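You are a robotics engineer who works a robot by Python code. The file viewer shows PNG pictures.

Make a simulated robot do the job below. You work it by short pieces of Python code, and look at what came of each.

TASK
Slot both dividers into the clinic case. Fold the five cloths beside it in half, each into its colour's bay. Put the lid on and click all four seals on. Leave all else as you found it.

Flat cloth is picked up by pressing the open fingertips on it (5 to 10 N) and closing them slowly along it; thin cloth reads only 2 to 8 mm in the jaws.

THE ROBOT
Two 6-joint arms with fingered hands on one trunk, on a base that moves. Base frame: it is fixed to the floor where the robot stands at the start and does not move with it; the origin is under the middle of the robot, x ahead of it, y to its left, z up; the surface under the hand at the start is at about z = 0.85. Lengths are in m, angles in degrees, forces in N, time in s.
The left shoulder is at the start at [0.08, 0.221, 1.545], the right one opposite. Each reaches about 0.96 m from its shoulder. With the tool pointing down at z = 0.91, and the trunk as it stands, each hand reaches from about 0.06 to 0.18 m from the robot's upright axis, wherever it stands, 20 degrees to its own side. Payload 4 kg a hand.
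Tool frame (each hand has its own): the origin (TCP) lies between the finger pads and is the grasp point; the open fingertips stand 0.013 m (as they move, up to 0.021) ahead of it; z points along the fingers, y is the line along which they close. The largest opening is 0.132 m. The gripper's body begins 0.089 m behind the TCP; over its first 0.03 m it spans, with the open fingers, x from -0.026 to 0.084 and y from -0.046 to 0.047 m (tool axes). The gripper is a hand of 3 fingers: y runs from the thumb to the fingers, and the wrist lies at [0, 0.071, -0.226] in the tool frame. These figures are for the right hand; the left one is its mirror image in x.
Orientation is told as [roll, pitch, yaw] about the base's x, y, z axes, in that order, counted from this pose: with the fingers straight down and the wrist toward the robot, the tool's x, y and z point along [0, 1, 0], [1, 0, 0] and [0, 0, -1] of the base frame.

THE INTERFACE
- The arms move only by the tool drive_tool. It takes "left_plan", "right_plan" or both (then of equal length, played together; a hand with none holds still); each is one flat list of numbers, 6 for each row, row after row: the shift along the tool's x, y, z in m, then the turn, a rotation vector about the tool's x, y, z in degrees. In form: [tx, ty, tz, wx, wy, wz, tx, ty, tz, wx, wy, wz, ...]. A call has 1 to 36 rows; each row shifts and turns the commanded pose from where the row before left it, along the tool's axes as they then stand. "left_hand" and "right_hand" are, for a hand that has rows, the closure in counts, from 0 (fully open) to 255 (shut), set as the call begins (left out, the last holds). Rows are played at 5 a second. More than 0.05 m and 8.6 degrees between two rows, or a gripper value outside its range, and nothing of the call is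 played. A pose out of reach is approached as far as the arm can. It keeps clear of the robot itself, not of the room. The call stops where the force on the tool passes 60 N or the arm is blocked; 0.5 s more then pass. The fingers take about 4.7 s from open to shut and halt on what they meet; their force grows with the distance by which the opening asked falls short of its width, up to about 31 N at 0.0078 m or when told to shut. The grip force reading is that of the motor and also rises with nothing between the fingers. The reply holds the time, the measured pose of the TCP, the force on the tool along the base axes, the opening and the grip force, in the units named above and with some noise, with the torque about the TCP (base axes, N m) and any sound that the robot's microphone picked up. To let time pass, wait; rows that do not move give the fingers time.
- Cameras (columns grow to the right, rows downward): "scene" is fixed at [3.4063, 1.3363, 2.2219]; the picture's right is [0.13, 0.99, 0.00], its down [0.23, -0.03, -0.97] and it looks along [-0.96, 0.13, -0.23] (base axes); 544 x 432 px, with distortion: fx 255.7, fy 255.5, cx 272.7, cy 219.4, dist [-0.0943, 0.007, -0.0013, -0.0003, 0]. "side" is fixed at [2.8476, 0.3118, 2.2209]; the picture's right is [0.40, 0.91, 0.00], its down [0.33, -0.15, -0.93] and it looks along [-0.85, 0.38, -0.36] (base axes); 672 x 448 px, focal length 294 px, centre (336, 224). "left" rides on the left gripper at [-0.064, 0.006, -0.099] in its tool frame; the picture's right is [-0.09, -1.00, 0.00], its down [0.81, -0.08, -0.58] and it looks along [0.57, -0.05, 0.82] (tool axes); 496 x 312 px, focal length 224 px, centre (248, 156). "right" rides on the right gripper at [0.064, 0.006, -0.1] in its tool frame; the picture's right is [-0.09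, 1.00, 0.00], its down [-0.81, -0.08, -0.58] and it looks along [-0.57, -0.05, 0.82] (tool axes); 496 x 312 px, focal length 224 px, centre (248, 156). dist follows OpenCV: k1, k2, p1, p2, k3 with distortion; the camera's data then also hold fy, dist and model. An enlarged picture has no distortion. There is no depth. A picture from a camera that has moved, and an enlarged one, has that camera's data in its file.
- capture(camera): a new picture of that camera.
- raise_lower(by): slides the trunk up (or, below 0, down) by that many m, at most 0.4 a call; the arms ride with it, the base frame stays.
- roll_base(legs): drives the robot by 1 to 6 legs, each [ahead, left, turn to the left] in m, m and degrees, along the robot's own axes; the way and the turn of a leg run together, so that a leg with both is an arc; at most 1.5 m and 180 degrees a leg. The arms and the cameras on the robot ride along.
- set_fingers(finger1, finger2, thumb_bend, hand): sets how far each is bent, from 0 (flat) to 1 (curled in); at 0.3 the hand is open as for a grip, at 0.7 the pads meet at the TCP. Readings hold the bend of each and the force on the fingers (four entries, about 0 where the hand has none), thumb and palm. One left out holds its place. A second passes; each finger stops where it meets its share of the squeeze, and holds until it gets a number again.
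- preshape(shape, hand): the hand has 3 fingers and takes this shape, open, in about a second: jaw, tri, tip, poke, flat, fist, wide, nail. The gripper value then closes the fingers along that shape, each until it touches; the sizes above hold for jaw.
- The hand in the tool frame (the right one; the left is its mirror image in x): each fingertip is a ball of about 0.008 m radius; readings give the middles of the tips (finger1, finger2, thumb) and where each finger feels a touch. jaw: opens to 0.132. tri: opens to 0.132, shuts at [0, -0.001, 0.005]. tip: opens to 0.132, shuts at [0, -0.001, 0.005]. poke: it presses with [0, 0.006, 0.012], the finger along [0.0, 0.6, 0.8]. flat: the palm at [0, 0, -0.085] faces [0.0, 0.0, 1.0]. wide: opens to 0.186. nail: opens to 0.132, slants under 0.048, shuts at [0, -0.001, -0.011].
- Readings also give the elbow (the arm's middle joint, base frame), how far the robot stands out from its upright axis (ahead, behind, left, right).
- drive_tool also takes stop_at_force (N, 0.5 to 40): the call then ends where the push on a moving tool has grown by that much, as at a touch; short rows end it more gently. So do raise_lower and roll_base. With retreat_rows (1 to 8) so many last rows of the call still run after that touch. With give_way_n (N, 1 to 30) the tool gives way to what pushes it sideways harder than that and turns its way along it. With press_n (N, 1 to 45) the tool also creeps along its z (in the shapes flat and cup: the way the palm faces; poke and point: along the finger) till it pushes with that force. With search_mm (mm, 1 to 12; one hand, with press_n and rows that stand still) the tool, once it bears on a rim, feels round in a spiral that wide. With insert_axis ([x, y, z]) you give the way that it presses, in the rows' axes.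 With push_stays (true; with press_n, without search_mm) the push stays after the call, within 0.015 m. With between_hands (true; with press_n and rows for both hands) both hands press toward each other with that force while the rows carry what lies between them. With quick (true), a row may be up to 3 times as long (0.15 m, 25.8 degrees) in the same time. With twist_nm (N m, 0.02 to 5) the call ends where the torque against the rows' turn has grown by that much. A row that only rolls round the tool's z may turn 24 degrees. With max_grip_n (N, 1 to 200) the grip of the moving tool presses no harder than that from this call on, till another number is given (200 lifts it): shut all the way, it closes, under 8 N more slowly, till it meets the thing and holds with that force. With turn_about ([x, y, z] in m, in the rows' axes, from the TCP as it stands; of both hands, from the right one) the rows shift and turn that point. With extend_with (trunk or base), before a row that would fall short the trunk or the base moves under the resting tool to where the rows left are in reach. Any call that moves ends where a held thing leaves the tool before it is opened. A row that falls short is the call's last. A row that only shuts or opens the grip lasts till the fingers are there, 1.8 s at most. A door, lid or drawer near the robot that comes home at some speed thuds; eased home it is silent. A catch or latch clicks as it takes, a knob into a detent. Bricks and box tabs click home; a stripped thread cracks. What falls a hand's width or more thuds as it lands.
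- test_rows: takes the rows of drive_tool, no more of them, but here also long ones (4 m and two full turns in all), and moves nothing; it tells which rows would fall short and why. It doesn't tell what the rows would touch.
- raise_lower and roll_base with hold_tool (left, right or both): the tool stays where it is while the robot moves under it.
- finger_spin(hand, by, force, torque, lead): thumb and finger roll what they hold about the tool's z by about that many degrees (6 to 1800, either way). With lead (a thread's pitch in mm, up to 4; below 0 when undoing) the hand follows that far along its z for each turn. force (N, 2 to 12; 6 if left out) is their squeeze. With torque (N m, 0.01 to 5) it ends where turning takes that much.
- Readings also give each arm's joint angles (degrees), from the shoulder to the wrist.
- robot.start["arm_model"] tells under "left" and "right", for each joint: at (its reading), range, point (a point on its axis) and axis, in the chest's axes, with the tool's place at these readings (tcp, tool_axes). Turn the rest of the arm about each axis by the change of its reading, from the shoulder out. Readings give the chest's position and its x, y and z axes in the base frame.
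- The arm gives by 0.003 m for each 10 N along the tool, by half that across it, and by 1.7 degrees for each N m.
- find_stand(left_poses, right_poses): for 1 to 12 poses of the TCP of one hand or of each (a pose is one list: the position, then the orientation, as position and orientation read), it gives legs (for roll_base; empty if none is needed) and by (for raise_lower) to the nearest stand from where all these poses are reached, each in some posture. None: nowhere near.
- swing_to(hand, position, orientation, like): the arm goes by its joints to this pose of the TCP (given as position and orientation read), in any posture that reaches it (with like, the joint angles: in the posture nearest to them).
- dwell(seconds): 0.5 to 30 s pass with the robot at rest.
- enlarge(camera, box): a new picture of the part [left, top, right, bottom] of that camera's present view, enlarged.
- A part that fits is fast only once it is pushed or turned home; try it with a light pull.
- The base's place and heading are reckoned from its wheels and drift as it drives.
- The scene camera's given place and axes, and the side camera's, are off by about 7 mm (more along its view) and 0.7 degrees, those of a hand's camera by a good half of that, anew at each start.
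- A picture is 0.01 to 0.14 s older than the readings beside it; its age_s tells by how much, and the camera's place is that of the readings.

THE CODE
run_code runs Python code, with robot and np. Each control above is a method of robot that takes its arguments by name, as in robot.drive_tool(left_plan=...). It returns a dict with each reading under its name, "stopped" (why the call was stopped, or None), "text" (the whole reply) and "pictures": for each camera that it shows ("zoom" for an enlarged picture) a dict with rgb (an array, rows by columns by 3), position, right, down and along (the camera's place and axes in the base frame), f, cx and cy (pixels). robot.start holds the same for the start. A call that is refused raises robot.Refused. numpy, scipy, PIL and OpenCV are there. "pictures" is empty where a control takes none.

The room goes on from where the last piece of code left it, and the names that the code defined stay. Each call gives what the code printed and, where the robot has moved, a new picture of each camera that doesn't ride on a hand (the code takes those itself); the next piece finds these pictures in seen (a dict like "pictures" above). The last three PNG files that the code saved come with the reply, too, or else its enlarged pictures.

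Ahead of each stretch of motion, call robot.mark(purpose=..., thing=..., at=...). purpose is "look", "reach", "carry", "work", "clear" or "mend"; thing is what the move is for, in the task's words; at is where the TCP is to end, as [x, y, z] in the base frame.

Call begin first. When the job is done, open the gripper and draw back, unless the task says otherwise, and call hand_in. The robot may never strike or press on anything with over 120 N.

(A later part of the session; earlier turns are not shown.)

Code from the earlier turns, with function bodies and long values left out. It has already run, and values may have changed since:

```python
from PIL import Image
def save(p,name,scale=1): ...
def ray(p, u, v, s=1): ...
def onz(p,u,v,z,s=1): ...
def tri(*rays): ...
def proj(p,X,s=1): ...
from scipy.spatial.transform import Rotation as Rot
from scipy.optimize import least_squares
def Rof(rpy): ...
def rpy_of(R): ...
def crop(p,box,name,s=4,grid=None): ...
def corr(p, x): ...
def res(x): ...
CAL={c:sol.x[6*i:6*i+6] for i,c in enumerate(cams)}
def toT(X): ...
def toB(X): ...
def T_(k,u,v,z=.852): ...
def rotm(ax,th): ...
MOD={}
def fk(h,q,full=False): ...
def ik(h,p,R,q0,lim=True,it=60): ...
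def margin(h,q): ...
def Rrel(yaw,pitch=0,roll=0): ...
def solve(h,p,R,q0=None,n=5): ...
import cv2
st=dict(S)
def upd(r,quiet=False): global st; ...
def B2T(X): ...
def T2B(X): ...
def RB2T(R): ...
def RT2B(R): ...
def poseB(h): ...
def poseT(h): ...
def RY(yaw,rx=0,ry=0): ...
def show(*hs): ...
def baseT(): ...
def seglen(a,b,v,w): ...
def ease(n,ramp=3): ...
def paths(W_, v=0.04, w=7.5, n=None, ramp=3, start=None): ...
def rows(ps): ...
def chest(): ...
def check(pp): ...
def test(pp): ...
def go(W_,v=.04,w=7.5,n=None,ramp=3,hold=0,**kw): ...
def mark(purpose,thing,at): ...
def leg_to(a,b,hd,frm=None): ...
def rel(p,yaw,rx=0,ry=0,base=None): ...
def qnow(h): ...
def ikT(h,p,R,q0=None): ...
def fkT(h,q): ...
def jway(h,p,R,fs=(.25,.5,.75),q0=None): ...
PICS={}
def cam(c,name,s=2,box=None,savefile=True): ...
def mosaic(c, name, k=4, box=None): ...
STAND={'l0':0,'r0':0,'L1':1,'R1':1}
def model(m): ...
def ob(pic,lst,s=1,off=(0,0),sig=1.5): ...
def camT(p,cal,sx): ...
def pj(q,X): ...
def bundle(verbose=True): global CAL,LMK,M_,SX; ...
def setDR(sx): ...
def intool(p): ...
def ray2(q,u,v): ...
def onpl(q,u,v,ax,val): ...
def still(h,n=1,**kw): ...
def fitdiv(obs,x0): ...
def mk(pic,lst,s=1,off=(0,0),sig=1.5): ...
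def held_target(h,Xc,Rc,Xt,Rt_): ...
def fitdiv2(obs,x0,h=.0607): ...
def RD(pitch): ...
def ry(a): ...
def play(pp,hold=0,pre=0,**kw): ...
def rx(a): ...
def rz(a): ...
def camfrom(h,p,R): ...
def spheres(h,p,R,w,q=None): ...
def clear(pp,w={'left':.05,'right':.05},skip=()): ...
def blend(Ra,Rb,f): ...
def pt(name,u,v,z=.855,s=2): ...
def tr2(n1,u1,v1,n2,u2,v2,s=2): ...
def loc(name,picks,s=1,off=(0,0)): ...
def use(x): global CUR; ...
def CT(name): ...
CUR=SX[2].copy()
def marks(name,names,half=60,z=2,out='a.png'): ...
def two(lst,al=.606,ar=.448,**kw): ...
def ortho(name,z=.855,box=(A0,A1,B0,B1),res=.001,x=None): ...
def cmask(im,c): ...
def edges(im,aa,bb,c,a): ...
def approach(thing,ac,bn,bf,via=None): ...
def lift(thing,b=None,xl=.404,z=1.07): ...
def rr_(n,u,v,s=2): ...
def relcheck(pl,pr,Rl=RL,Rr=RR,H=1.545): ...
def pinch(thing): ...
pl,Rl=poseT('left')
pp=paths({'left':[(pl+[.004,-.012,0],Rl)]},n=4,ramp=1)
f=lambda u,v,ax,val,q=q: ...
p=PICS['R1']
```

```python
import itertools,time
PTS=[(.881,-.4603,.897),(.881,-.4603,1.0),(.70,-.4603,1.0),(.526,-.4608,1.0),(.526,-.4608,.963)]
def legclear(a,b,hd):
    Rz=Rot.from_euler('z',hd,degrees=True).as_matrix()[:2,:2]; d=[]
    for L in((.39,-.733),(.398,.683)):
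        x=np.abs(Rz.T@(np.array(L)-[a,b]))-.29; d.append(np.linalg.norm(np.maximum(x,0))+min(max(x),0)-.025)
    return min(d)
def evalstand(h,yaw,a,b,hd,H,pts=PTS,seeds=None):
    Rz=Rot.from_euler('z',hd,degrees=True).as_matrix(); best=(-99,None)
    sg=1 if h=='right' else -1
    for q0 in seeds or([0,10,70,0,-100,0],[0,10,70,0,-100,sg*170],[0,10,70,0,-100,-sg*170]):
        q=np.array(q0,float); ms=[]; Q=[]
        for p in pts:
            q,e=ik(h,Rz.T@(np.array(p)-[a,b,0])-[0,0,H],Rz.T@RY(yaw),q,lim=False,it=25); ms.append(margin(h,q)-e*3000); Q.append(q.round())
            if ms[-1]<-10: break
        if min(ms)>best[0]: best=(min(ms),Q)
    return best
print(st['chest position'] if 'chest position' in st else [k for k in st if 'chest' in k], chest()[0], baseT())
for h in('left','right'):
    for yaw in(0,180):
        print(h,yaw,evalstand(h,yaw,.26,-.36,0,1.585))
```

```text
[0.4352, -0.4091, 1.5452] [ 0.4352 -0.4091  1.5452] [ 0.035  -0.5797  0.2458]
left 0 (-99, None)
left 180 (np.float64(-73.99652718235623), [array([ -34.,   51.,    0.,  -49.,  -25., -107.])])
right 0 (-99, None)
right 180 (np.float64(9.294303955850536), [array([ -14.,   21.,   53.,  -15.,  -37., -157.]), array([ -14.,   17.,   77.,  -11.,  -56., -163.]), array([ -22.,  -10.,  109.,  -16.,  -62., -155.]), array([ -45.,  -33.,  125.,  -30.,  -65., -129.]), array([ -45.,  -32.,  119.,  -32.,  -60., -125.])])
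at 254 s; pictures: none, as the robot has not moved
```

```python
t0=time.time(); res=[]
for hd in(-20,-10,0,10,20,30):
  for a in(.22,.27,.30):
    for b in(-.36,-.28,-.2,-.12,-.04):
        if legclear(a,b,hd)<.02: continue
        if a-.057*np.cos(np.radians(hd))+.1*abs(np.sin(np.radians(hd)))>.32: continue
        for H in(1.40,1.48,1.56):
            for sd in(170,-170):
                m,Q=evalstand('right',180,a,b,hd,H,pts=[PTS[0],PTS[1],PTS[3],PTS[4]],seeds=[[0,10,70,0,-50,sd]])
                if Q and m>0: res.append((round(m,1),hd,a,b,H,int(np.sign(Q[0][5])),Q))
res.sort(key=lambda x:-x[0]); print(time.time()-t0)
for s_ in(1,-1):
    for r_ in [x for x in res if x[5]==s_][:8]: print(r_[:6],[q.astype(int).tolist() for q in r_[6]])
print('heading 0')
for s_ in(1,-1):
    for r_ in [x for x in res if x[5]==s_ and x[1]==0][:5]: print(r_[:6],[q.astype(int).tolist() for q in r_[6]])
```

```text
1.1165778636932373
(np.float64(21.8), 10, 0.27, -0.04, 1.56, 1) [[37, 17, 64, 23, -47, 142], [37, 15, 84, 19, -64, 150], [81, -24, 124, 37, -86, 111], [81, -24, 118, 38, -82, 107]]
(np.float64(20.4), 10, 0.22, -0.04, 1.56, 1) [[34, 27, 49, 24, -41, 143], [34, 23, 73, 18, -59, 152], [70, -20, 122, 34, -81, 120], [70, -20, 116, 35, -76, 117]]
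(np.float64(19.6), 0, 0.3, -0.04, 1.56, 1) [[25, 17, 64, 22, -46, 145], [25, 15, 84, 17, -63, 152], [68, -26, 125, 37, -84, 113], [68, -26, 119, 37, -79, 109]]
(np.float64(18.7), 0, 0.27, -0.04, 1.56, 1) [[23, 22, 56, 22, -43, 145], [23, 20, 77, 17, -61, 153], [61, -24, 124, 35, -80, 119], [61, -24, 118, 35, -75, 115]]
(np.float64(18.0), 10, 0.3, -0.04, 1.56, 1) [[39, 12, 70, 24, -49, 141], [39, 11, 89, 20, -66, 149], [89, -25, 125, 39, -91, 105], [89, -25, 119, 39, -86, 101]]
(np.float64(17.6), 0, 0.22, -0.04, 1.56, 1) [[21, 34, 36, 24, -35, 143], [21, 28, 65, 16, -56, 154], [51, -19, 121, 31, -76, 128], [51, -19, 115, 32, -71, 125]]
(np.float64(17.3), 20, 0.22, -0.04, 1.56, 1) [[48, 22, 56, 25, -45, 139], [48, 19, 78, 20, -62, 148], [90, -19, 121, 37, -86, 113], [90, -19, 115, 37, -81, 109]]
(np.float64(17.2), -10, 0.3, -0.04, 1.56, 1) [[12, 24, 54, 21, -42, 147], [12, 20, 76, 16, -60, 155], [48, -24, 124, 34, -78, 122], [48, -24, 118, 34, -73, 118]]
(np.float64(9.7), -10, 0.3, -0.36, 1.56, -1) [[-25, 20, 60, -15, -42, -157], [-25, 17, 81, -11, -60, -162], [-57, -32, 129, -30, -70, -129], [-57, -32, 123, -31, -65, -126]]
(np.float64(9.3), 0, 0.3, -0.36, 1.56, -1) [[-16, 12, 71, -14, -45, -158], [-16, 11, 90, -11, -62, -163], [-56, -38, 132, -34, -72, -119], [-56, -37, 125, -35, -68, -116]]
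(np.float64(9.2), -10, 0.27, -0.36, 1.56, -1) [[-25, 26, 50, -15, -38, -157], [-24, 22, 74, -11, -57, -163], [-51, -29, 127, -27, -69, -136], [-51, -28, 121, -28, -63, -133]]
(np.float64(8.9), -10, 0.22, -0.36, 1.56, -1) [[-23, 43, 20, -20, -25, -151], [-23, 31, 59, -11, -52, -163], [-43, -22, 123, -22, -67, -144], [-43, -22, 117, -23, -62, -142]]
(np.float64(8.6), 0, 0.27, -0.36, 1.56, -1) [[-15, 17, 63, -14, -43, -159], [-15, 15, 83, -11, -60, -163], [-48, -35, 130, -30, -69, -128], [-48, -34, 124, -32, -64, -125]]
(np.float64(8.0), 10, 0.3, -0.36, 1.56, -1) [[-5, 6, 79, -13, -47, -160], [-5, 5, 97, -10, -64, -164], [-58, -43, 134, -38, -76, -108], [-58, -42, 127, -39, -72, -104]]
(np.float64(7.8), 0, 0.22, -0.36, 1.56, -1) [[-13, 28, 47, -14, -37, -158], [-13, 24, 71, -10, -56, -164], [-37, -28, 127, -25, -67, -140], [-37, -28, 121, -26, -61, -137]]
(np.float64(7.2), 10, 0.27, -0.36, 1.56, -1) [[-4, 10, 73, -12, -45, -161], [-4, 9, 92, -10, -62, -165], [-45, -41, 133, -34, -70, -119], [-45, -40, 126, -35, -65, -116]]
heading 0
(np.float64(19.6), 0, 0.3, -0.04, 1.56, 1) [[25, 17, 64, 22, -46, 145], [25, 15, 84, 17, -63, 152], [68, -26, 125, 37, -84, 113], [68, -26, 119, 37, -79, 109]]
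(np.float64(18.7), 0, 0.27, -0.04, 1.56, 1) [[23, 22, 56, 22, -43, 145], [23, 20, 77, 17, -61, 153], [61, -24, 124, 35, -80, 119], [61, -24, 118, 35, -75, 115]]
(np.float64(17.6), 0, 0.22, -0.04, 1.56, 1) [[21, 34, 36, 24, -35, 143], [21, 28, 65, 16, -56, 154], [51, -19, 121, 31, -76, 128], [51, -19, 115, 32, -71, 125]]
(np.float64(14.0), 0, 0.22, -0.04, 1.48, 1) [[21, 28, 60, 17, -52, 153], [21, 29, 77, 14, -68, 158], [51, -16, 132, 30, -89, 135], [51, -18, 127, 30, -83, 132]]
(np.float64(11.3), 0, 0.27, -0.04, 1.48, 1) [[23, 20, 73, 18, -57, 152], [23, 21, 88, 15, -73, 157], [61, -21, 136, 34, -92, 127], [61, -23, 130, 34, -87, 123]]
(np.float64(9.3), 0, 0.3, -0.36, 1.56, -1) [[-16, 12, 71, -14, -45, -158], [-16, 11, 90, -11, -62, -163], [-56, -38, 132, -34, -72, -119], [-56, -37, 125, -35, -68, -116]]
(np.float64(8.6), 0, 0.27, -0.36, 1.56, -1) [[-15, 17, 63, -14, -43, -159], [-15, 15, 83, -11, -60, -163], [-48, -35, 130, -30, -69, -128], [-48, -34, 124, -32, -64, -125]]
(np.float64(7.8), 0, 0.22, -0.36, 1.56, -1) [[-13, 28, 47, -14, -37, -158], [-13, 24, 71, -10, -56, -164], [-37, -28, 127, -25, -67, -140], [-37, -28, 121, -26, -61, -137]]
(np.float64(5.5), 0, 0.22, -0.36, 1.48, -1) [[-13, 24, 67, -11, -52, -163], [-13, 25, 83, -9, -69, -167], [-37, -26, 139, -23, -80, -146], [-37, -27, 133, -24, -74, -143]]
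(np.float64(4.1), 0, 0.27, -0.36, 1.48, -1) [[-15, 15, 80, -11, -57, -163], [-15, 17, 94, -10, -73, -166], [-47, -33, 143, -28, -82, -136], [-48, -34, 137, -29, -76, -132]]
at 254 s; pictures: none, as the robot has not moved
```

```python
def elbow(h,q,H): return (fk(h,np.array(q,float),True)[2][2]+[0,0,H]).round(3)
for a,b,hd,H in((.25,0,0,1.545),(.25,0,0,1.58),(.25,.04,0,1.58),(.22,0,0,1.545),(.22,-.02,5,1.58)):
    m,Q=evalstand('right',180,a,b,hd,H,seeds=[[0,10,70,0,-50,170]]); print((a,b,hd,H),round(m,1),[q.astype(int).tolist() for q in Q],elbow('right',Q[-1],H),elbow('right',Q[-2],H))
a,b,hd,H=.24,0,0,1.545
for h,pts in(('right',{'seal':(.77,-.075,.875),'RN':(.417,-.737,.94),'RF':(.637,-.736,.94),'LN':(.415,-.186,.94),'LF':(.635,-.185,.94)}),('left',{'seal':(.80,.035,.875),'LN':(.415,-.186,.94),'LF':(.635,-.185,.94)})):
    sg=1 if h=='right' else -1
    for n,p in pts.items():
        print(h,n,[(y*sg,int(evalstand(h,y*sg,a,b,hd,H,pts=[p,np.add(p,[0,0,.05])],seeds=[[0,10,70,sg*30,-70,110],[0,10,70,30,-70,110]])[0])) for y in(-30,-60,-90,-120,-150,-180,-210)])
cam('side','H1',2,box=[224,274,266,302]); cam('side','H2',1,box=[60,320,240,440])
```

```text
(0.25, 0, 0, 1.545) 22.2 [[26, 29, 47, 25, -43, 140], [26, 26, 71, 19, -61, 150], [38, 1, 104, 24, -74, 141], [62, -16, 121, 34, -84, 121], [62, -17, 115, 35, -79, 118]] [ 0.041 -0.156  1.176] [ 0.044 -0.162  1.174]
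(0.25, 0, 0, 1.58) 24.6 [[26, 34, 33, 31, -34, 133], [26, 26, 64, 20, -55, 147], [38, 1, 99, 25, -68, 139], [62, -17, 115, 35, -79, 118], [62, -17, 109, 36, -74, 114]] [ 0.041 -0.156  1.211] [ 0.041 -0.156  1.211]
(0.25, 0.04, 0, 1.58) -36.0 [[30, 45, 12, 43, -28, 116], [30, 74, -34, 79, -19, 78]] [ 0.396 -0.406  1.515] [ 0.328 -0.367  1.343]
(0.22, 0, 0, 1.545) 21.5 [[25, 37, 33, 27, -37, 138], [25, 31, 63, 19, -58, 150], [36, 5, 100, 23, -72, 144], [56, -14, 119, 33, -82, 126], [56, -14, 113, 33, -77, 122]] [ 0.045 -0.176  1.172] [ 0.045 -0.176  1.172]
(0.22, -0.02, 5, 1.58) 22.9 [[30, 36, 29, 30, -32, 134], [30, 27, 63, 19, -54, 149], [41, 1, 98, 24, -67, 141], [63, -17, 116, 34, -77, 121], [63, -17, 110, 35, -72, 117]] [ 0.042 -0.155  1.211] [ 0.042 -0.155  1.211]
right seal [(-30, 1), (-60, 13), (-90, 30), (-120, 46), (-150, 9), (-180, -36), (-210, -74)]
right RN [(-30, -4), (-60, -10), (-90, -11), (-120, -5), (-150, 5), (-180, 20), (-210, 21)]
right RF [(-30, -99), (-60, -99), (-90, -99), (-120, -58), (-150, 20), (-180, 40), (-210, 28)]
right LN [(-30, -14), (-60, -3), (-90, 12), (-120, 10), (-150, 9), (-180, -75), (-210, -99)]
right LF [(-30, -13), (-60, -7), (-90, 10), (-120, 29), (-150, 23), (-180, -18), (-210, -58)]
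left seal [(30, 7), (60, 19), (90, 35), (120, 43), (150, 5), (180, -42), (210, -78)]
left LN [(30, 18), (60, 36), (90, 9), (120, -31), (150, -65), (180, -91), (210, -99)]
left LF [(30, 10), (60, 27), (90, 37), (120, 2), (150, -38), (180, -71), (210, -98)]
at 254 s; pictures: H1.png, H2.png
```

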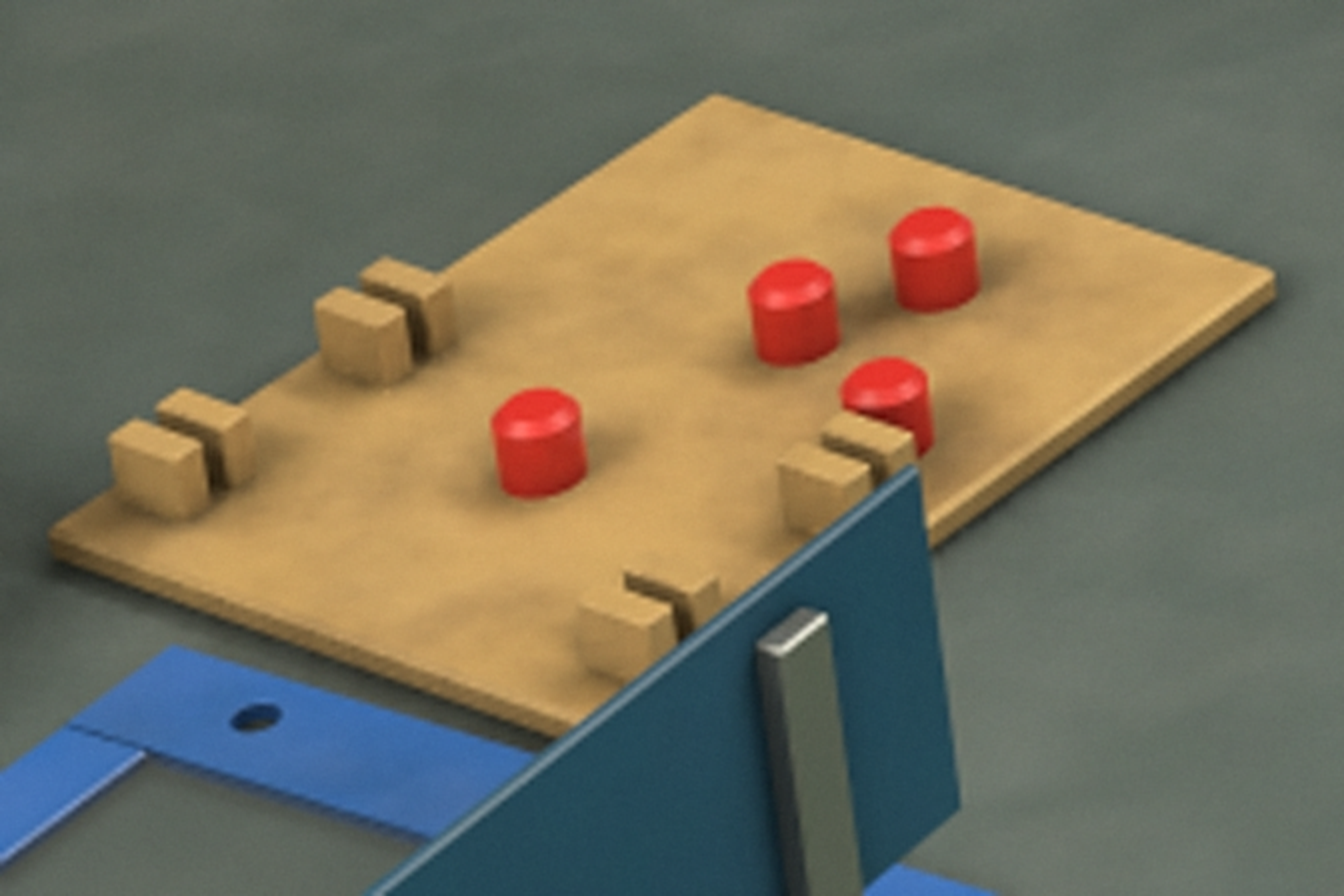

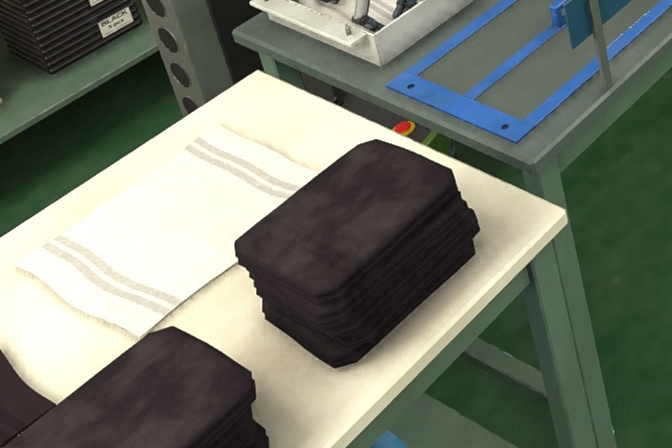

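```python
def virt(p,yaw,stand=(.25,0)):
    P,R=rel([p[0]-stand[0],p[1]-stand[1],p[2]],yaw); return [float(x) for x in T2B(P)]+[float(x) for x in rpy_of(RT2B(R))]
print(virt(PTS[0],180), st['right_position'], st['right_orientation'] if 'right_orientation' in st else '')
r=robot.find_stand(right_poses=[virt(p,-180) for p in PTS]+[virt((.417,-.737,.94),-180),virt((.637,-.736,.94),-180),virt((.77,-.075,.875),-120)],left_poses=[virt((.80,0,1.04),120),virt((.415,-.186,.94),60),virt((.635,-.185,.94),90)])
print(r['text'])
q=CT('H2'); print('stack',[onpl(q,u,v,2,1.03).round(2) for u,v in((235,243),(378,140),(455,170),(320,290))],'table',onpl(q,258,70,2,.9),onpl(q,566,210,2,.9))
pl,Rl=poseT('left'); pr,Rr=poseT('right')
tl,R1_=rel([.55,0,1.04],120); tr,R2_=rel([.621,-.46,1.03],-179.9)
pp=paths({'left':[(pl+[0,.003,.035],Rl),(pl+[0,.012,.09],Rl),((pl+tl)/2+[0,0,.06],rz(5)@Rl),(tl,R1_)],'right':[(pr+[0,0,.035],Rr),(pr+[.003,-.02,.09],rz(-5)@Rr),((pr+tr)/2+[-.03,0,.055],rz(-50)@Rr),(tr,R2_)]},v=.04,w=7); check(pp); clear(pp,{'left':.03,'right':.03},skip=('table','case'))
```

```text
[1.206988005579897, -0.3240624364607738, 0.897, 0.0, 0.0, -137.3] [0.772, -0.1694, 0.8751] [0.2, -0.9, -47.8]
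legs: [[-0.075, -0.075, 0.0], [0.0, 0.0, -15.0]]
by: -0.2
stack [array([ 1.01, -1.13,  1.03]), array([ 1.02, -0.94,  1.03]), array([ 1.17, -0.93,  1.03]), array([ 1.17, -1.13,  1.03])] table [ 0.557  -0.8455  0.9   ] [ 1.245  -0.8429  0.9   ]
left 16 rows; min margin 30.3 at 15 max err 0.0002 max dq 12 end q [-20.  14.  95.  25. -77. 142.]
right 16 rows; min margin 21.0 at 15 max err 0.0002 max dq 8 end q [ 27.  24.  79.  19. -67. 151.]
{'arms': (0.034, 3)}
at 254 s; pictures: scene, side
```

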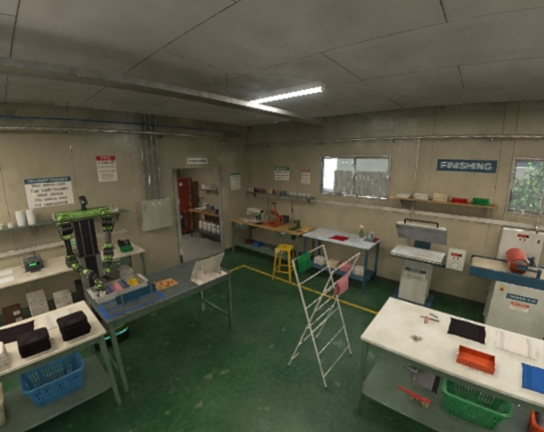

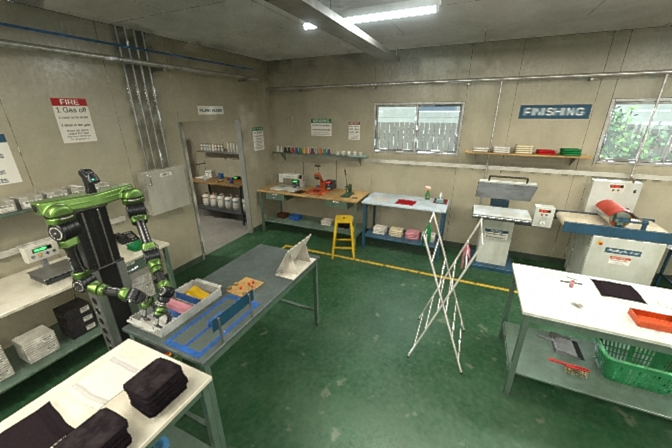

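```python
for h,p,y in [('right',p,-180) for p in PTS]+[('right',(.417,-.737,.94),-180),('right',(.637,-.736,.94),-180),('right',(.77,-.075,.875),-120),('left',(.80,0,1.04),120),('left',(.415,-.186,.94),60),('left',(.415,-.186,.94),75),('left',(.635,-.185,.94),90),('right',(.415,-.186,.94),-100)]:
    r=robot.find_stand(**{h+'_poses':[virt(p,y)]}); print(h,p,y,r['text'].replace('\n',' '))
```

```text
right (0.881, -0.4603, 0.897) -180 legs: [] by: -0.2
right (0.881, -0.4603, 1.0) -180 legs: [] by: -0.1
right (0.7, -0.4603, 1.0) -180 legs: [] by: 0.0
right (0.526, -0.4608, 1.0) -180 legs: [] by: 0.0
right (0.526, -0.4608, 0.963) -180 legs: [] by: 0.0
right (0.417, -0.737, 0.94) -180 legs: [] by: -0.2
right (0.637, -0.736, 0.94) -180 legs: [[0.0, -0.075, 0.0]] by: -0.1
right (0.77, -0.075, 0.875) -120 legs: [[0.0, 0.0, 15.0]] by: 0.0
left (0.8, 0, 1.04) 120 legs: [] by: 0.0
left (0.415, -0.186, 0.94) 60 legs: [[0.0, -0.075, 0.0]] by: 0.0
left (0.415, -0.186, 0.94) 75 legs: [[0.0, -0.075, 0.0]] by: 0.0
left (0.635, -0.185, 0.94) 90 legs: [] by: -0.3
right (0.415, -0.186, 0.94) -100 legs: [[0.0, -0.075, 0.0]] by: 0.0
at 254 s; pictures: scene, side
```

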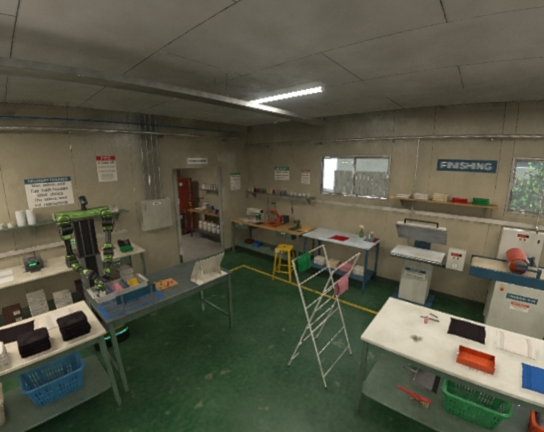

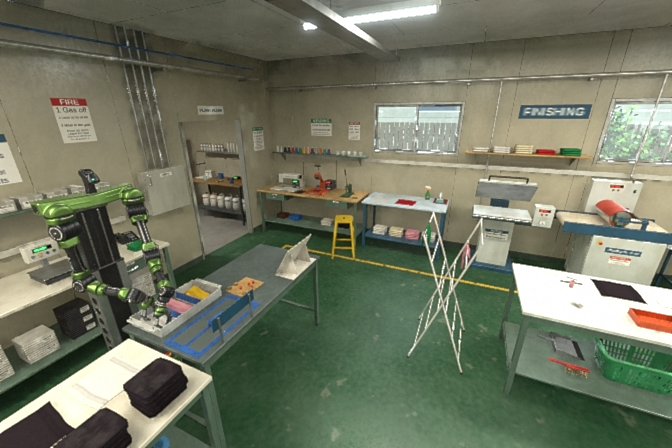

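```python
tl,R1_=rel([.54,0.015,1.04],120); tr,R2_=rel([.615,-.445,1.02],-179.9)
pp=paths({'left':[(pl+[0,.003,.035],Rl),(pl+[0,.012,.09],Rl),((pl+tl)/2+[0,0,.06],rz(5)@Rl),(tl,R1_)],'right':[(pr+[0,0,.035],Rr),(pr+[.003,-.02,.09],rz(-5)@Rr),((pr+tr)/2+[-.03,0,.06],rz(-50)@Rr),(tr,R2_)]},v=.04,w=7); check(pp)
mark('clear','white cloth',tr)
r=play(pp)
cam('left','l6'); cam('side','S1',1,box=[120,272,232,347])
```

```text
left 16 rows; min margin 31.2 at 15 max err 0.0002 max dq 12 end q [-19.  12.  98.  26. -79. 141.]
right 16 rows; min margin 20.0 at 15 max err 0.0002 max dq 8 end q [ 26.  21.  81.  18. -66. 152.]
t 258.0 stopped: None
  | left joints allow a turn about the tool's z of: [60.0, -20.0]
  | right joints allow a turn about the tool's z of: [10.0, -110.0]
left [ 0.575  -0.5634  1.039 ] [ -0.    0.1 120. ] F [1.3 1.6 1.5] M [-0.24  0.23 -0.07] w 0.023 g 0.1 ff [0.0, 0.0, 0.0, 0.1, 0.0, 0.0] q [-19.3, 11.0, 0.0, 99.0, 25.5, -78.6, 140.9]
right [ 0.6535 -1.0223  1.0177] [  -0.3   -0.3 -179.4] F [0.4 0.3 0.2] M [-0.07  0.05 -0.01] w 0.0227 g 0.0 ff [0.0, 0.0, 0.1, 0.0, 0.0, 0.0] q [26.3, 21.1, 0.0, 81.3, 18.4, -66.8, 151.7]
at 258 s; pictures: scene, side, l6.png, S1.png
```

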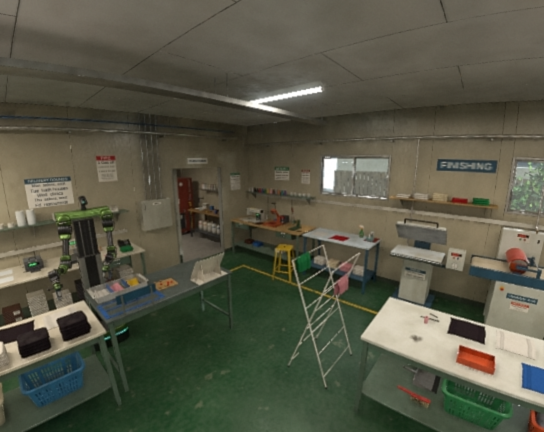

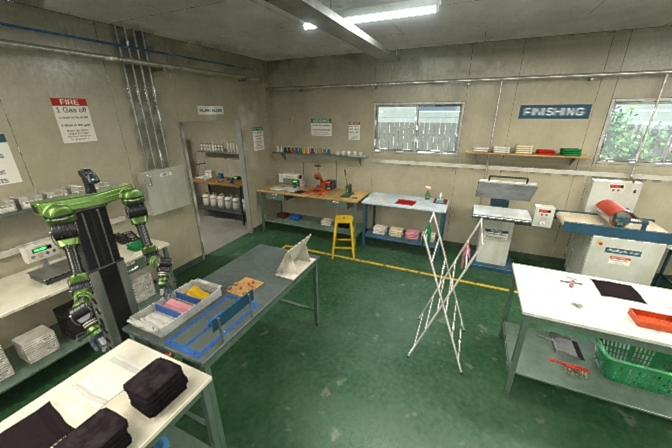

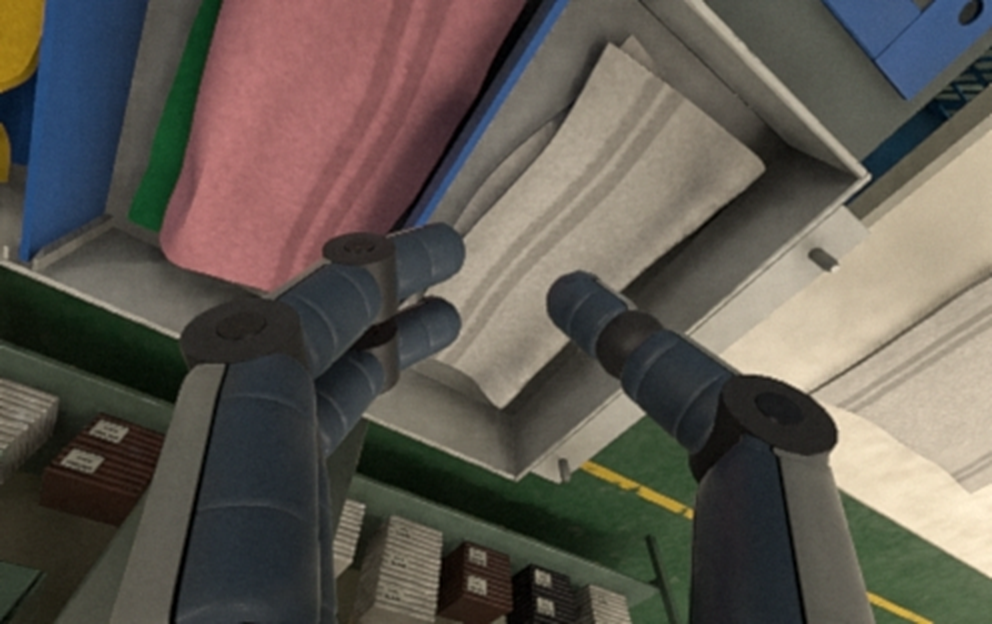

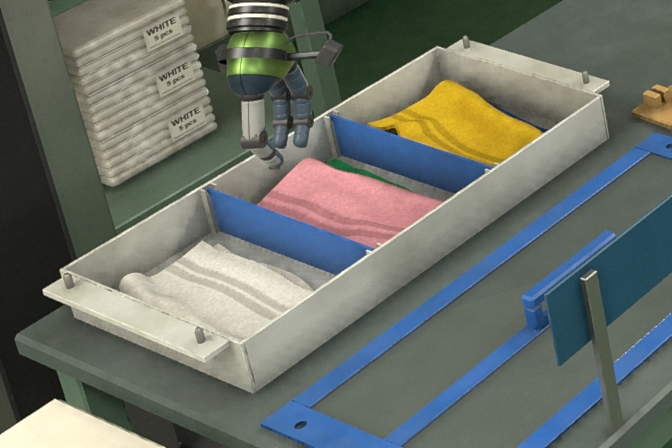

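```python
mark('reach','lid',[.877,-.46,1.02])
c=baseT(); l1=leg_to(.055,-.36,0.1); l2=leg_to(.262,-.015,0,frm=np.array([.055,-.36,.1])); print(l1,l2)
upd(robot.roll_base(legs=[l1,l2])); print(baseT()); show()
mosaic('left','L10'); save(PICS['L10'],'a.png',.6); mosaic('right','R10'); save(PICS['R10'],'b.png',.6)
```

```text
[0.020710818544154644, 0.21966258639695166, -0.14584880329433378] [0.2073010167494615, 0.34481927084490593, -0.1]
t 262.4 stopped: None
[ 0.2609 -0.0157  0.3458]
left [0.7983 0.0008 1.039 ] [ -0.    0.1 120. ] F [0.9 1.6 1.4] M [-0.25  0.15 -0.05] w 0.023 g 0.1 ff [0.1, 0.0, 0.0, 0.1, 0.0, 0.0] q [-19.3, 11.1, 0.0, 98.9, 25.6, -78.7, 140.9]
right [ 0.8773 -0.4578  1.0177] [  -0.1   -0.2 -179.3] F [ 0.4 -0.1 -0.6] M [0.02 0.05 0.  ] w 0.0227 g 0.1 ff [0.1, 0.0, 0.0, 0.0, 0.0, 0.1] q [26.3, 21.0, 0.0, 81.4, 18.3, -66.7, 151.6]
at 262 s; pictures: scene, side, a.png, b.png
```

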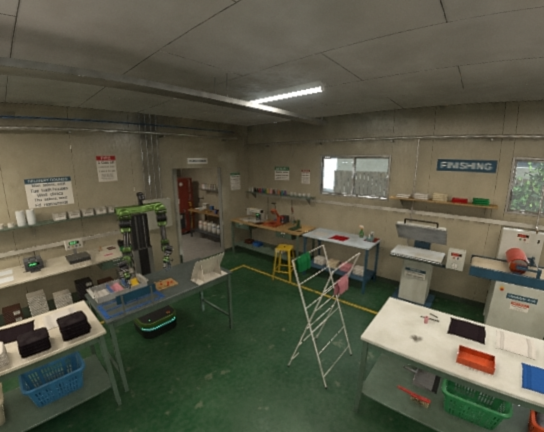

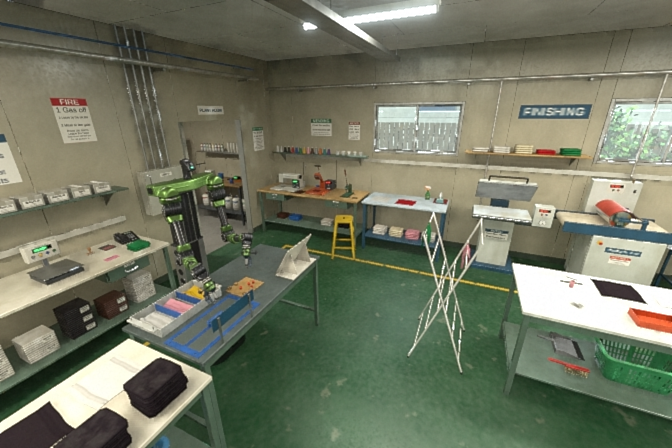

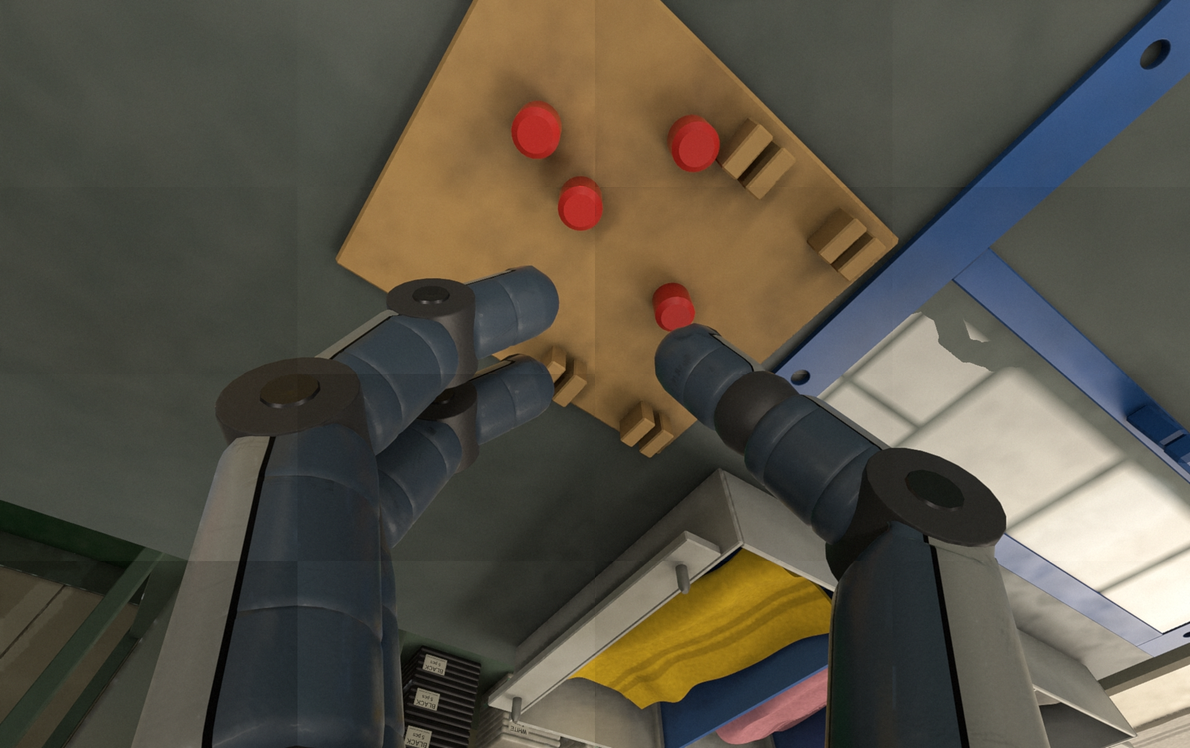

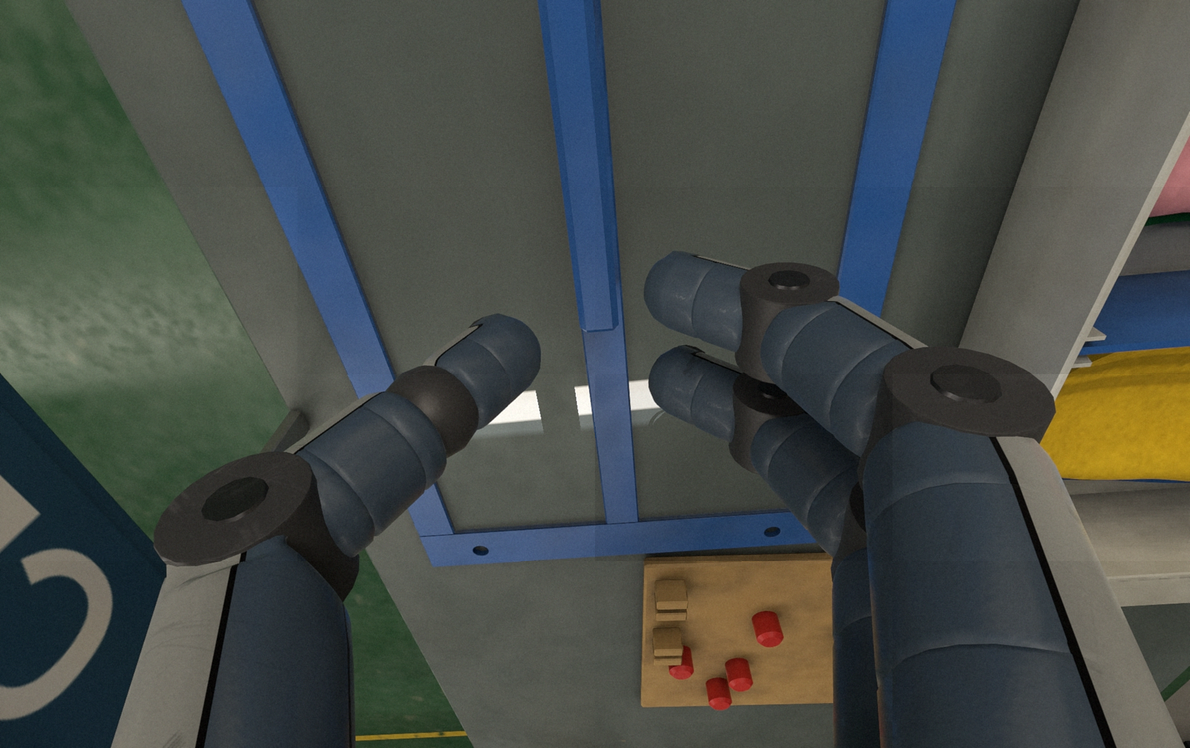

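```python
from PIL import ImageDraw
def loc2(picks):
    def f(x):
        r=[]
        for name,n,u,v,s in picks:
            p=PICS[name]; q=camT(p,CAL[p['cam']],x); r.append((pj(q,LMK[n] if isinstance(n,str) else n)-[(u+.5)/s,(v+.5)/s])/(p['f']/500))
        return np.concatenate(r+[(x-CUR)/[.02,.02,.5]])
    so=least_squares(f,CUR.copy()); print('drift',so.x,'res',so.fun[:-3].round(1).reshape(-1,2).tolist()); return so.x
PK=[('L10','holeLF',1155,53,.6),('L10','holeLN',800,377,.6),('L10','pinLF',686,591,.6),('L10','pinLN',515,721,.6),('L10','flLF',686,531,.6),('L10','ctLF',720,469,.6),
    ('R10','holeLF',480,550,.6),('R10','holeLN',772,531,.6),('R10','lidLF',433,566,.6)]
use(loc2(PK))
def crops(items,half=30,k=4,fn='c.png',cols=5):
    T=[]
    for name,n in items:
        q=CT(name); X=LMK[n] if isinstance(n,str) else np.array(n); u,v=pj(q,X)
        M=np.array([[k,0,k*(half-u+.5)-.5],[0,k,k*(half-v+.5)-.5]]); im=Image.fromarray(cv2.warpAffine(PICS[name]['rgb'],M,(2*half*k,2*half*k),flags=cv2.INTER_CUBIC))
        d=ImageDraw.Draw(im); c=half*k
        for a,b in((-20,-6),(6,20)): d.line([c+a,c,c+b,c],fill=(0,255,0)); d.line([c,c+a,c,c+b],fill=(0,255,0))
        d.text((2,2),f"{name} {n if isinstance(n,str) else ''} {1000*((X-q['position'])@q['along'])/q['f']/k*10:.2f}mm/10px",fill=(255,255,0)); T.append(np.array(im))
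    while len(T)%cols: T.append(T[0]*0)
    Image.fromarray(np.vstack([np.hstack(T[i:i+cols]) for i in range(0,len(T),cols)])).save(fn)
crops([(p[0],p[1]) for p in PK]+[('R10','slotLF')]); show(); print(baseT())
```

```text
drift [-0.0084 -0.001  -0.9288] res [[4.6, -9.3], [-2.2, -6.7], [-7.6, -6.7], [-8.8, -5.1], [-5.1, -0.1], [14.0, 62.1], [-1.9, 1.4], [-5.1, 6.2], [-2.5, 0.2]]
left [ 0.7987 -0.0056  1.039 ] [  0.    0.1 120.3] F [0.9 1.6 1.4] M [-0.25  0.15 -0.05] w 0.023 g 0.1 ff [0.1, 0.0, 0.0, 0.1, 0.0, 0.0] q [-19.3, 11.1, 0.0, 98.9, 25.6, -78.7, 140.9]
right [ 0.8794 -0.4639  1.0177] [  -0.1   -0.2 -179. ] F [ 0.4 -0.1 -0.6] M [0.02 0.05 0.  ] w 0.0227 g 0.1 ff [0.1, 0.0, 0.0, 0.0, 0.0, 0.1] q [26.3, 21.0, 0.0, 81.4, 18.3, -66.7, 151.6]
[ 0.2613 -0.0241  0.5712]
at 262 s; pictures: c.png
```

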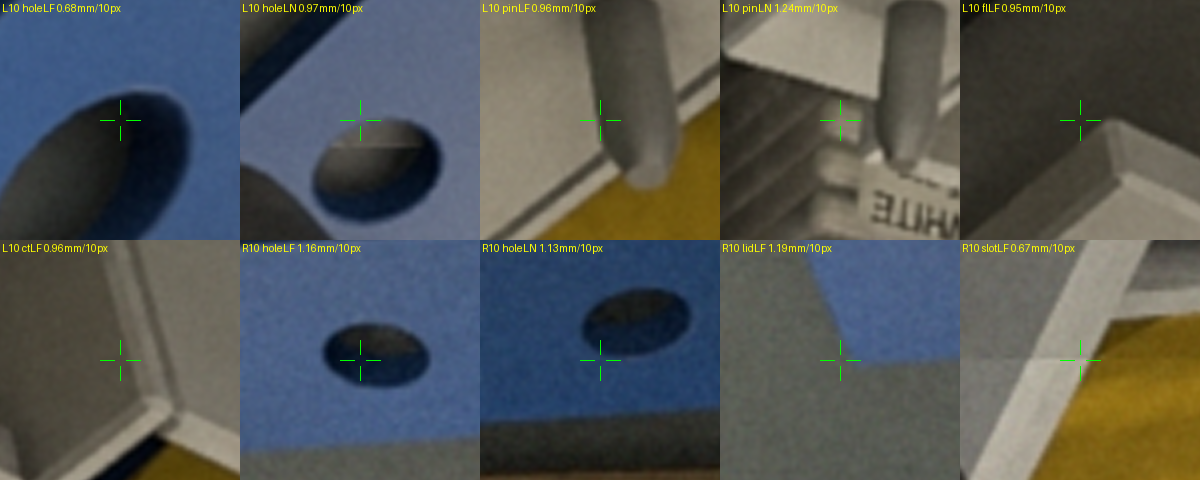

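```python
def fromcrop(name,n,x,y,half=30,k=4):
    u,v=pj(CT(name),LMK[n] if isinstance(n,str) else np.array(n)); w=2*half*k
    return (name,n,u+((x%w)+.5-half*k)/k-.5,v+((y%w)+.5-half*k)/k-.5,1)
PK=[('L10','holeLF',1155,53,.6),fromcrop('L10','holeLN',377,169),fromcrop('L10','pinLF',648,175),fromcrop('L10','pinLN',903,163),fromcrop('L10','flLF',1122,173),fromcrop('L10','ctLF',160,400),('L10','cbLF',720,469,.6),
    fromcrop('R10','holeLF',376,355),fromcrop('R10','holeLN',636,321),fromcrop('R10','lidLF',853,366)]
use(loc2(PK)); crops([(p[0],p[1]) for p in PK]); show(); print(baseT())
```

```text
drift [-0.0073  0.0098 -1.9238] res [[0.0, -0.4], [0.2, 0.1], [-0.4, -1.5], [1.3, -1.3], [-0.3, -0.6], [-0.4, 0.5], [0.1, 0.0], [0.8, -1.2], [-0.5, 0.4], [1.5, -2.1]]
left [ 0.8049 -0.0001  1.039 ] [  0.    0.1 119.3] F [0.9 1.6 1.4] M [-0.25  0.15 -0.05] w 0.023 g 0.1 ff [0.1, 0.0, 0.0, 0.1, 0.0, 0.0] q [-19.3, 11.1, 0.0, 98.9, 25.6, -78.7, 140.9]
right [ 0.8777 -0.4598  1.0177] [ -0.1  -0.2 180. ] F [ 0.4 -0.1 -0.6] M [0.02 0.05 0.  ] w 0.0227 g 0.1 ff [0.1, 0.0, 0.0, 0.0, 0.0, 0.1] q [26.3, 21.0, 0.0, 81.4, 18.3, -66.7, 151.6]
[ 0.2673 -0.0094 -0.4238]
at 262 s; pictures: c.png
```

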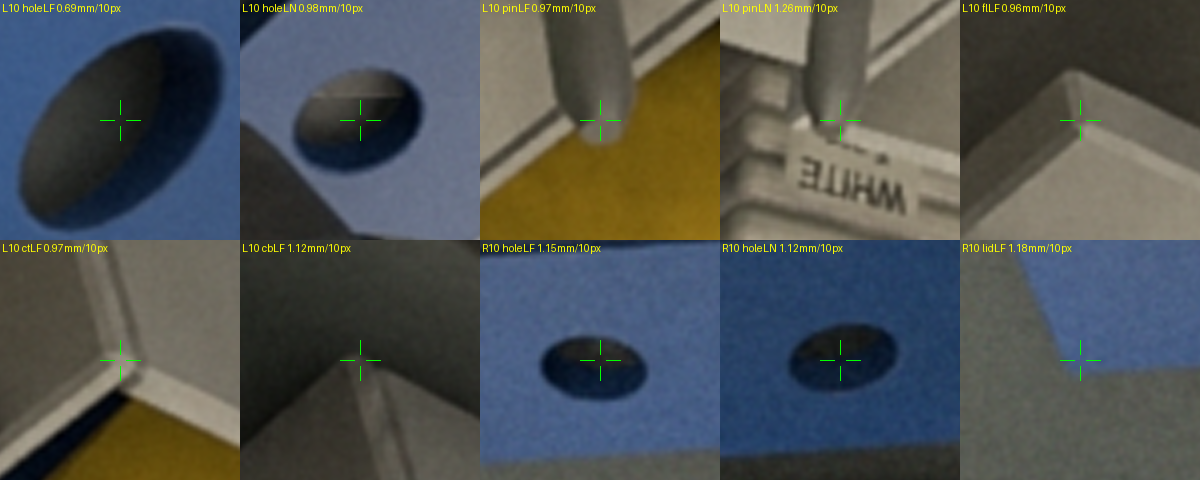

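```python
q=CT('R10'); im=Image.fromarray(PICS['R10']['rgb'][0:700,800:1160]).resize((720,1400),Image.LANCZOS); d=ImageDraw.Draw(im)
for a in(.8808-.008,.8808+.008):
    uv=(pj(q,np.array([[a,-.395,.897],[a,-.525,.897]]))-[800,0])*2; d.line(uv.ravel().tolist(),fill=(255,0,0))
uv=(pj(q,np.array([[.873,-.395,.897],[.889,-.395,.897]]))-[800,0])*2; d.line(uv.ravel().tolist(),fill=(255,0,0))
im.rotate(90,expand=True).save('a.png')
SE={}
for n,(l,r_) in {'s1':((675,315),(769,637)),'s2':((580,210),(740,683)),'s3':((536,137),(720,703)),'s4':((696,149),(681,672))}.items():
    X,e=tri(rr_('L10',*l,.6),rr_('R10',*r_,.6)); SE[n]=X; print(n,X,e)
crops([('L10',SE[n]) for n in SE],half=70,k=2,cols=4,fn='b.png')
```

```text
s1 [ 0.7676 -0.0782  0.8759] [0.0002, 0.0002]
s2 [ 0.7868 -0.0023  0.8764] [0.0002, 0.0002]
s3 [0.8036 0.0328 0.8776] [0.0002, 0.0002]
s4 [ 0.8405 -0.0305  0.8779] [0.0, 0.0]
at 262 s; pictures: a.png, b.png
```

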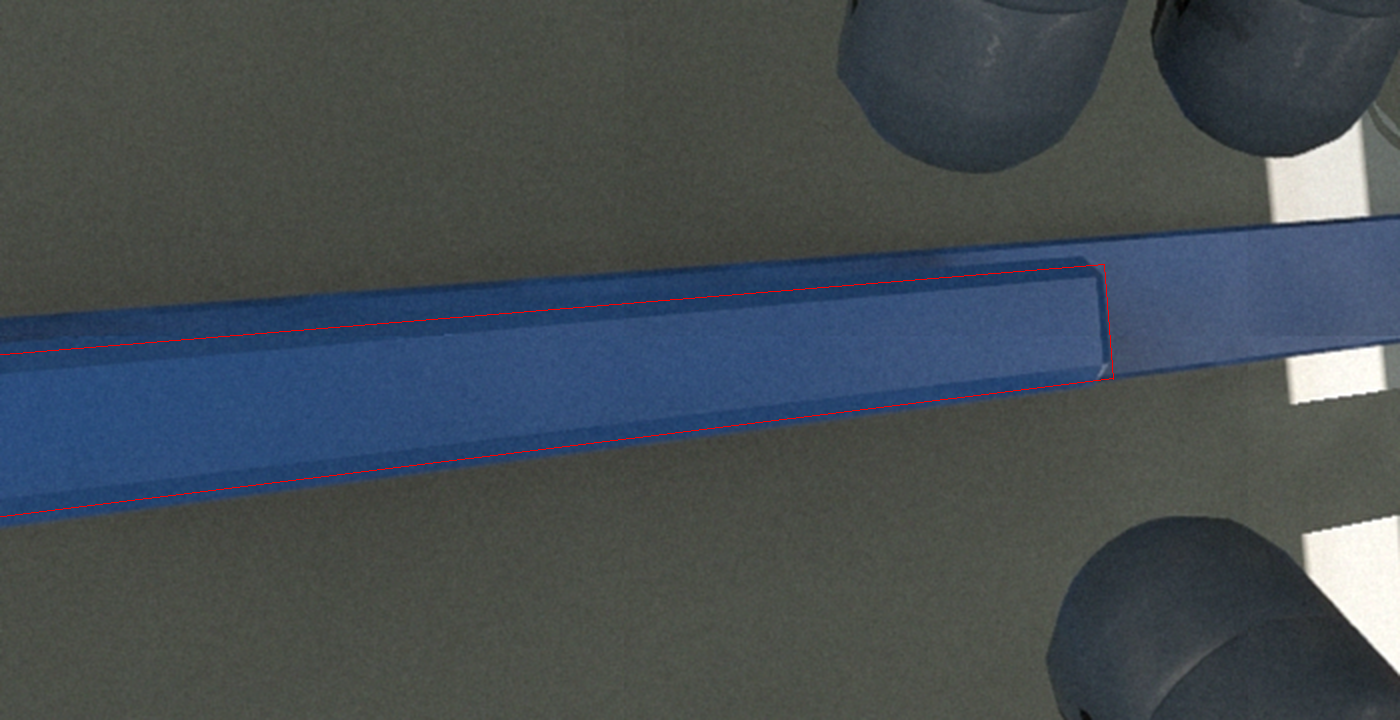

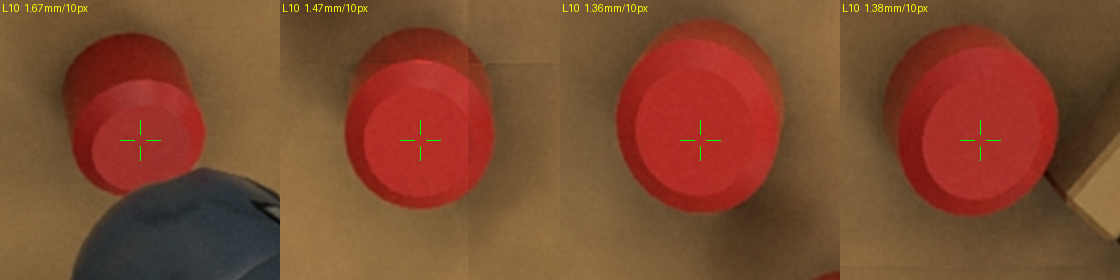

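```python
g=np.array([.8803,-.4603,.8962]); Rg=RY(180.14)
pp=paths({'right':[(g+[0,0,.03],Rg),(g,Rg)]},v=.022); check(pp)
mark('reach','lid',g)
r=play(pp,hold=1,right_hand=185)
print({k:v for k,v in st.items() if k.startswith('right') and 'tip' in k})
mosaic('right','R11'); save(PICS['R11'],'b.png',.6)
```

```text
right 8 rows; min margin 20.6 at 0 max err 0.0002 max dq 5 end q [ 26.  24.  56.  24. -46. 142.]
t 265.0 stopped: None
  | right joints allow a turn about the tool's z of: [10.0, -60.0]
right [ 0.8797 -0.4606  0.8964] [ -0.2  -0.2 180. ] F [ 0.3 -0.5  0.1] M [0.08 0.04 0.02] w 0.0362 g 0.0 ff [0.0, 0.0, 0.1, 0.1, 0.1, 0.1] q [26.1, 23.3, 0.0, 57.6, 23.4, -46.4, 142.7]
{'right_fingertips': [[0.0118, 0.0255, 0.0056], [-0.0124, 0.026, 0.0053], [0.0001, -0.0265, 0.0041]]}
at 265 s; pictures: scene, side, b.png
```

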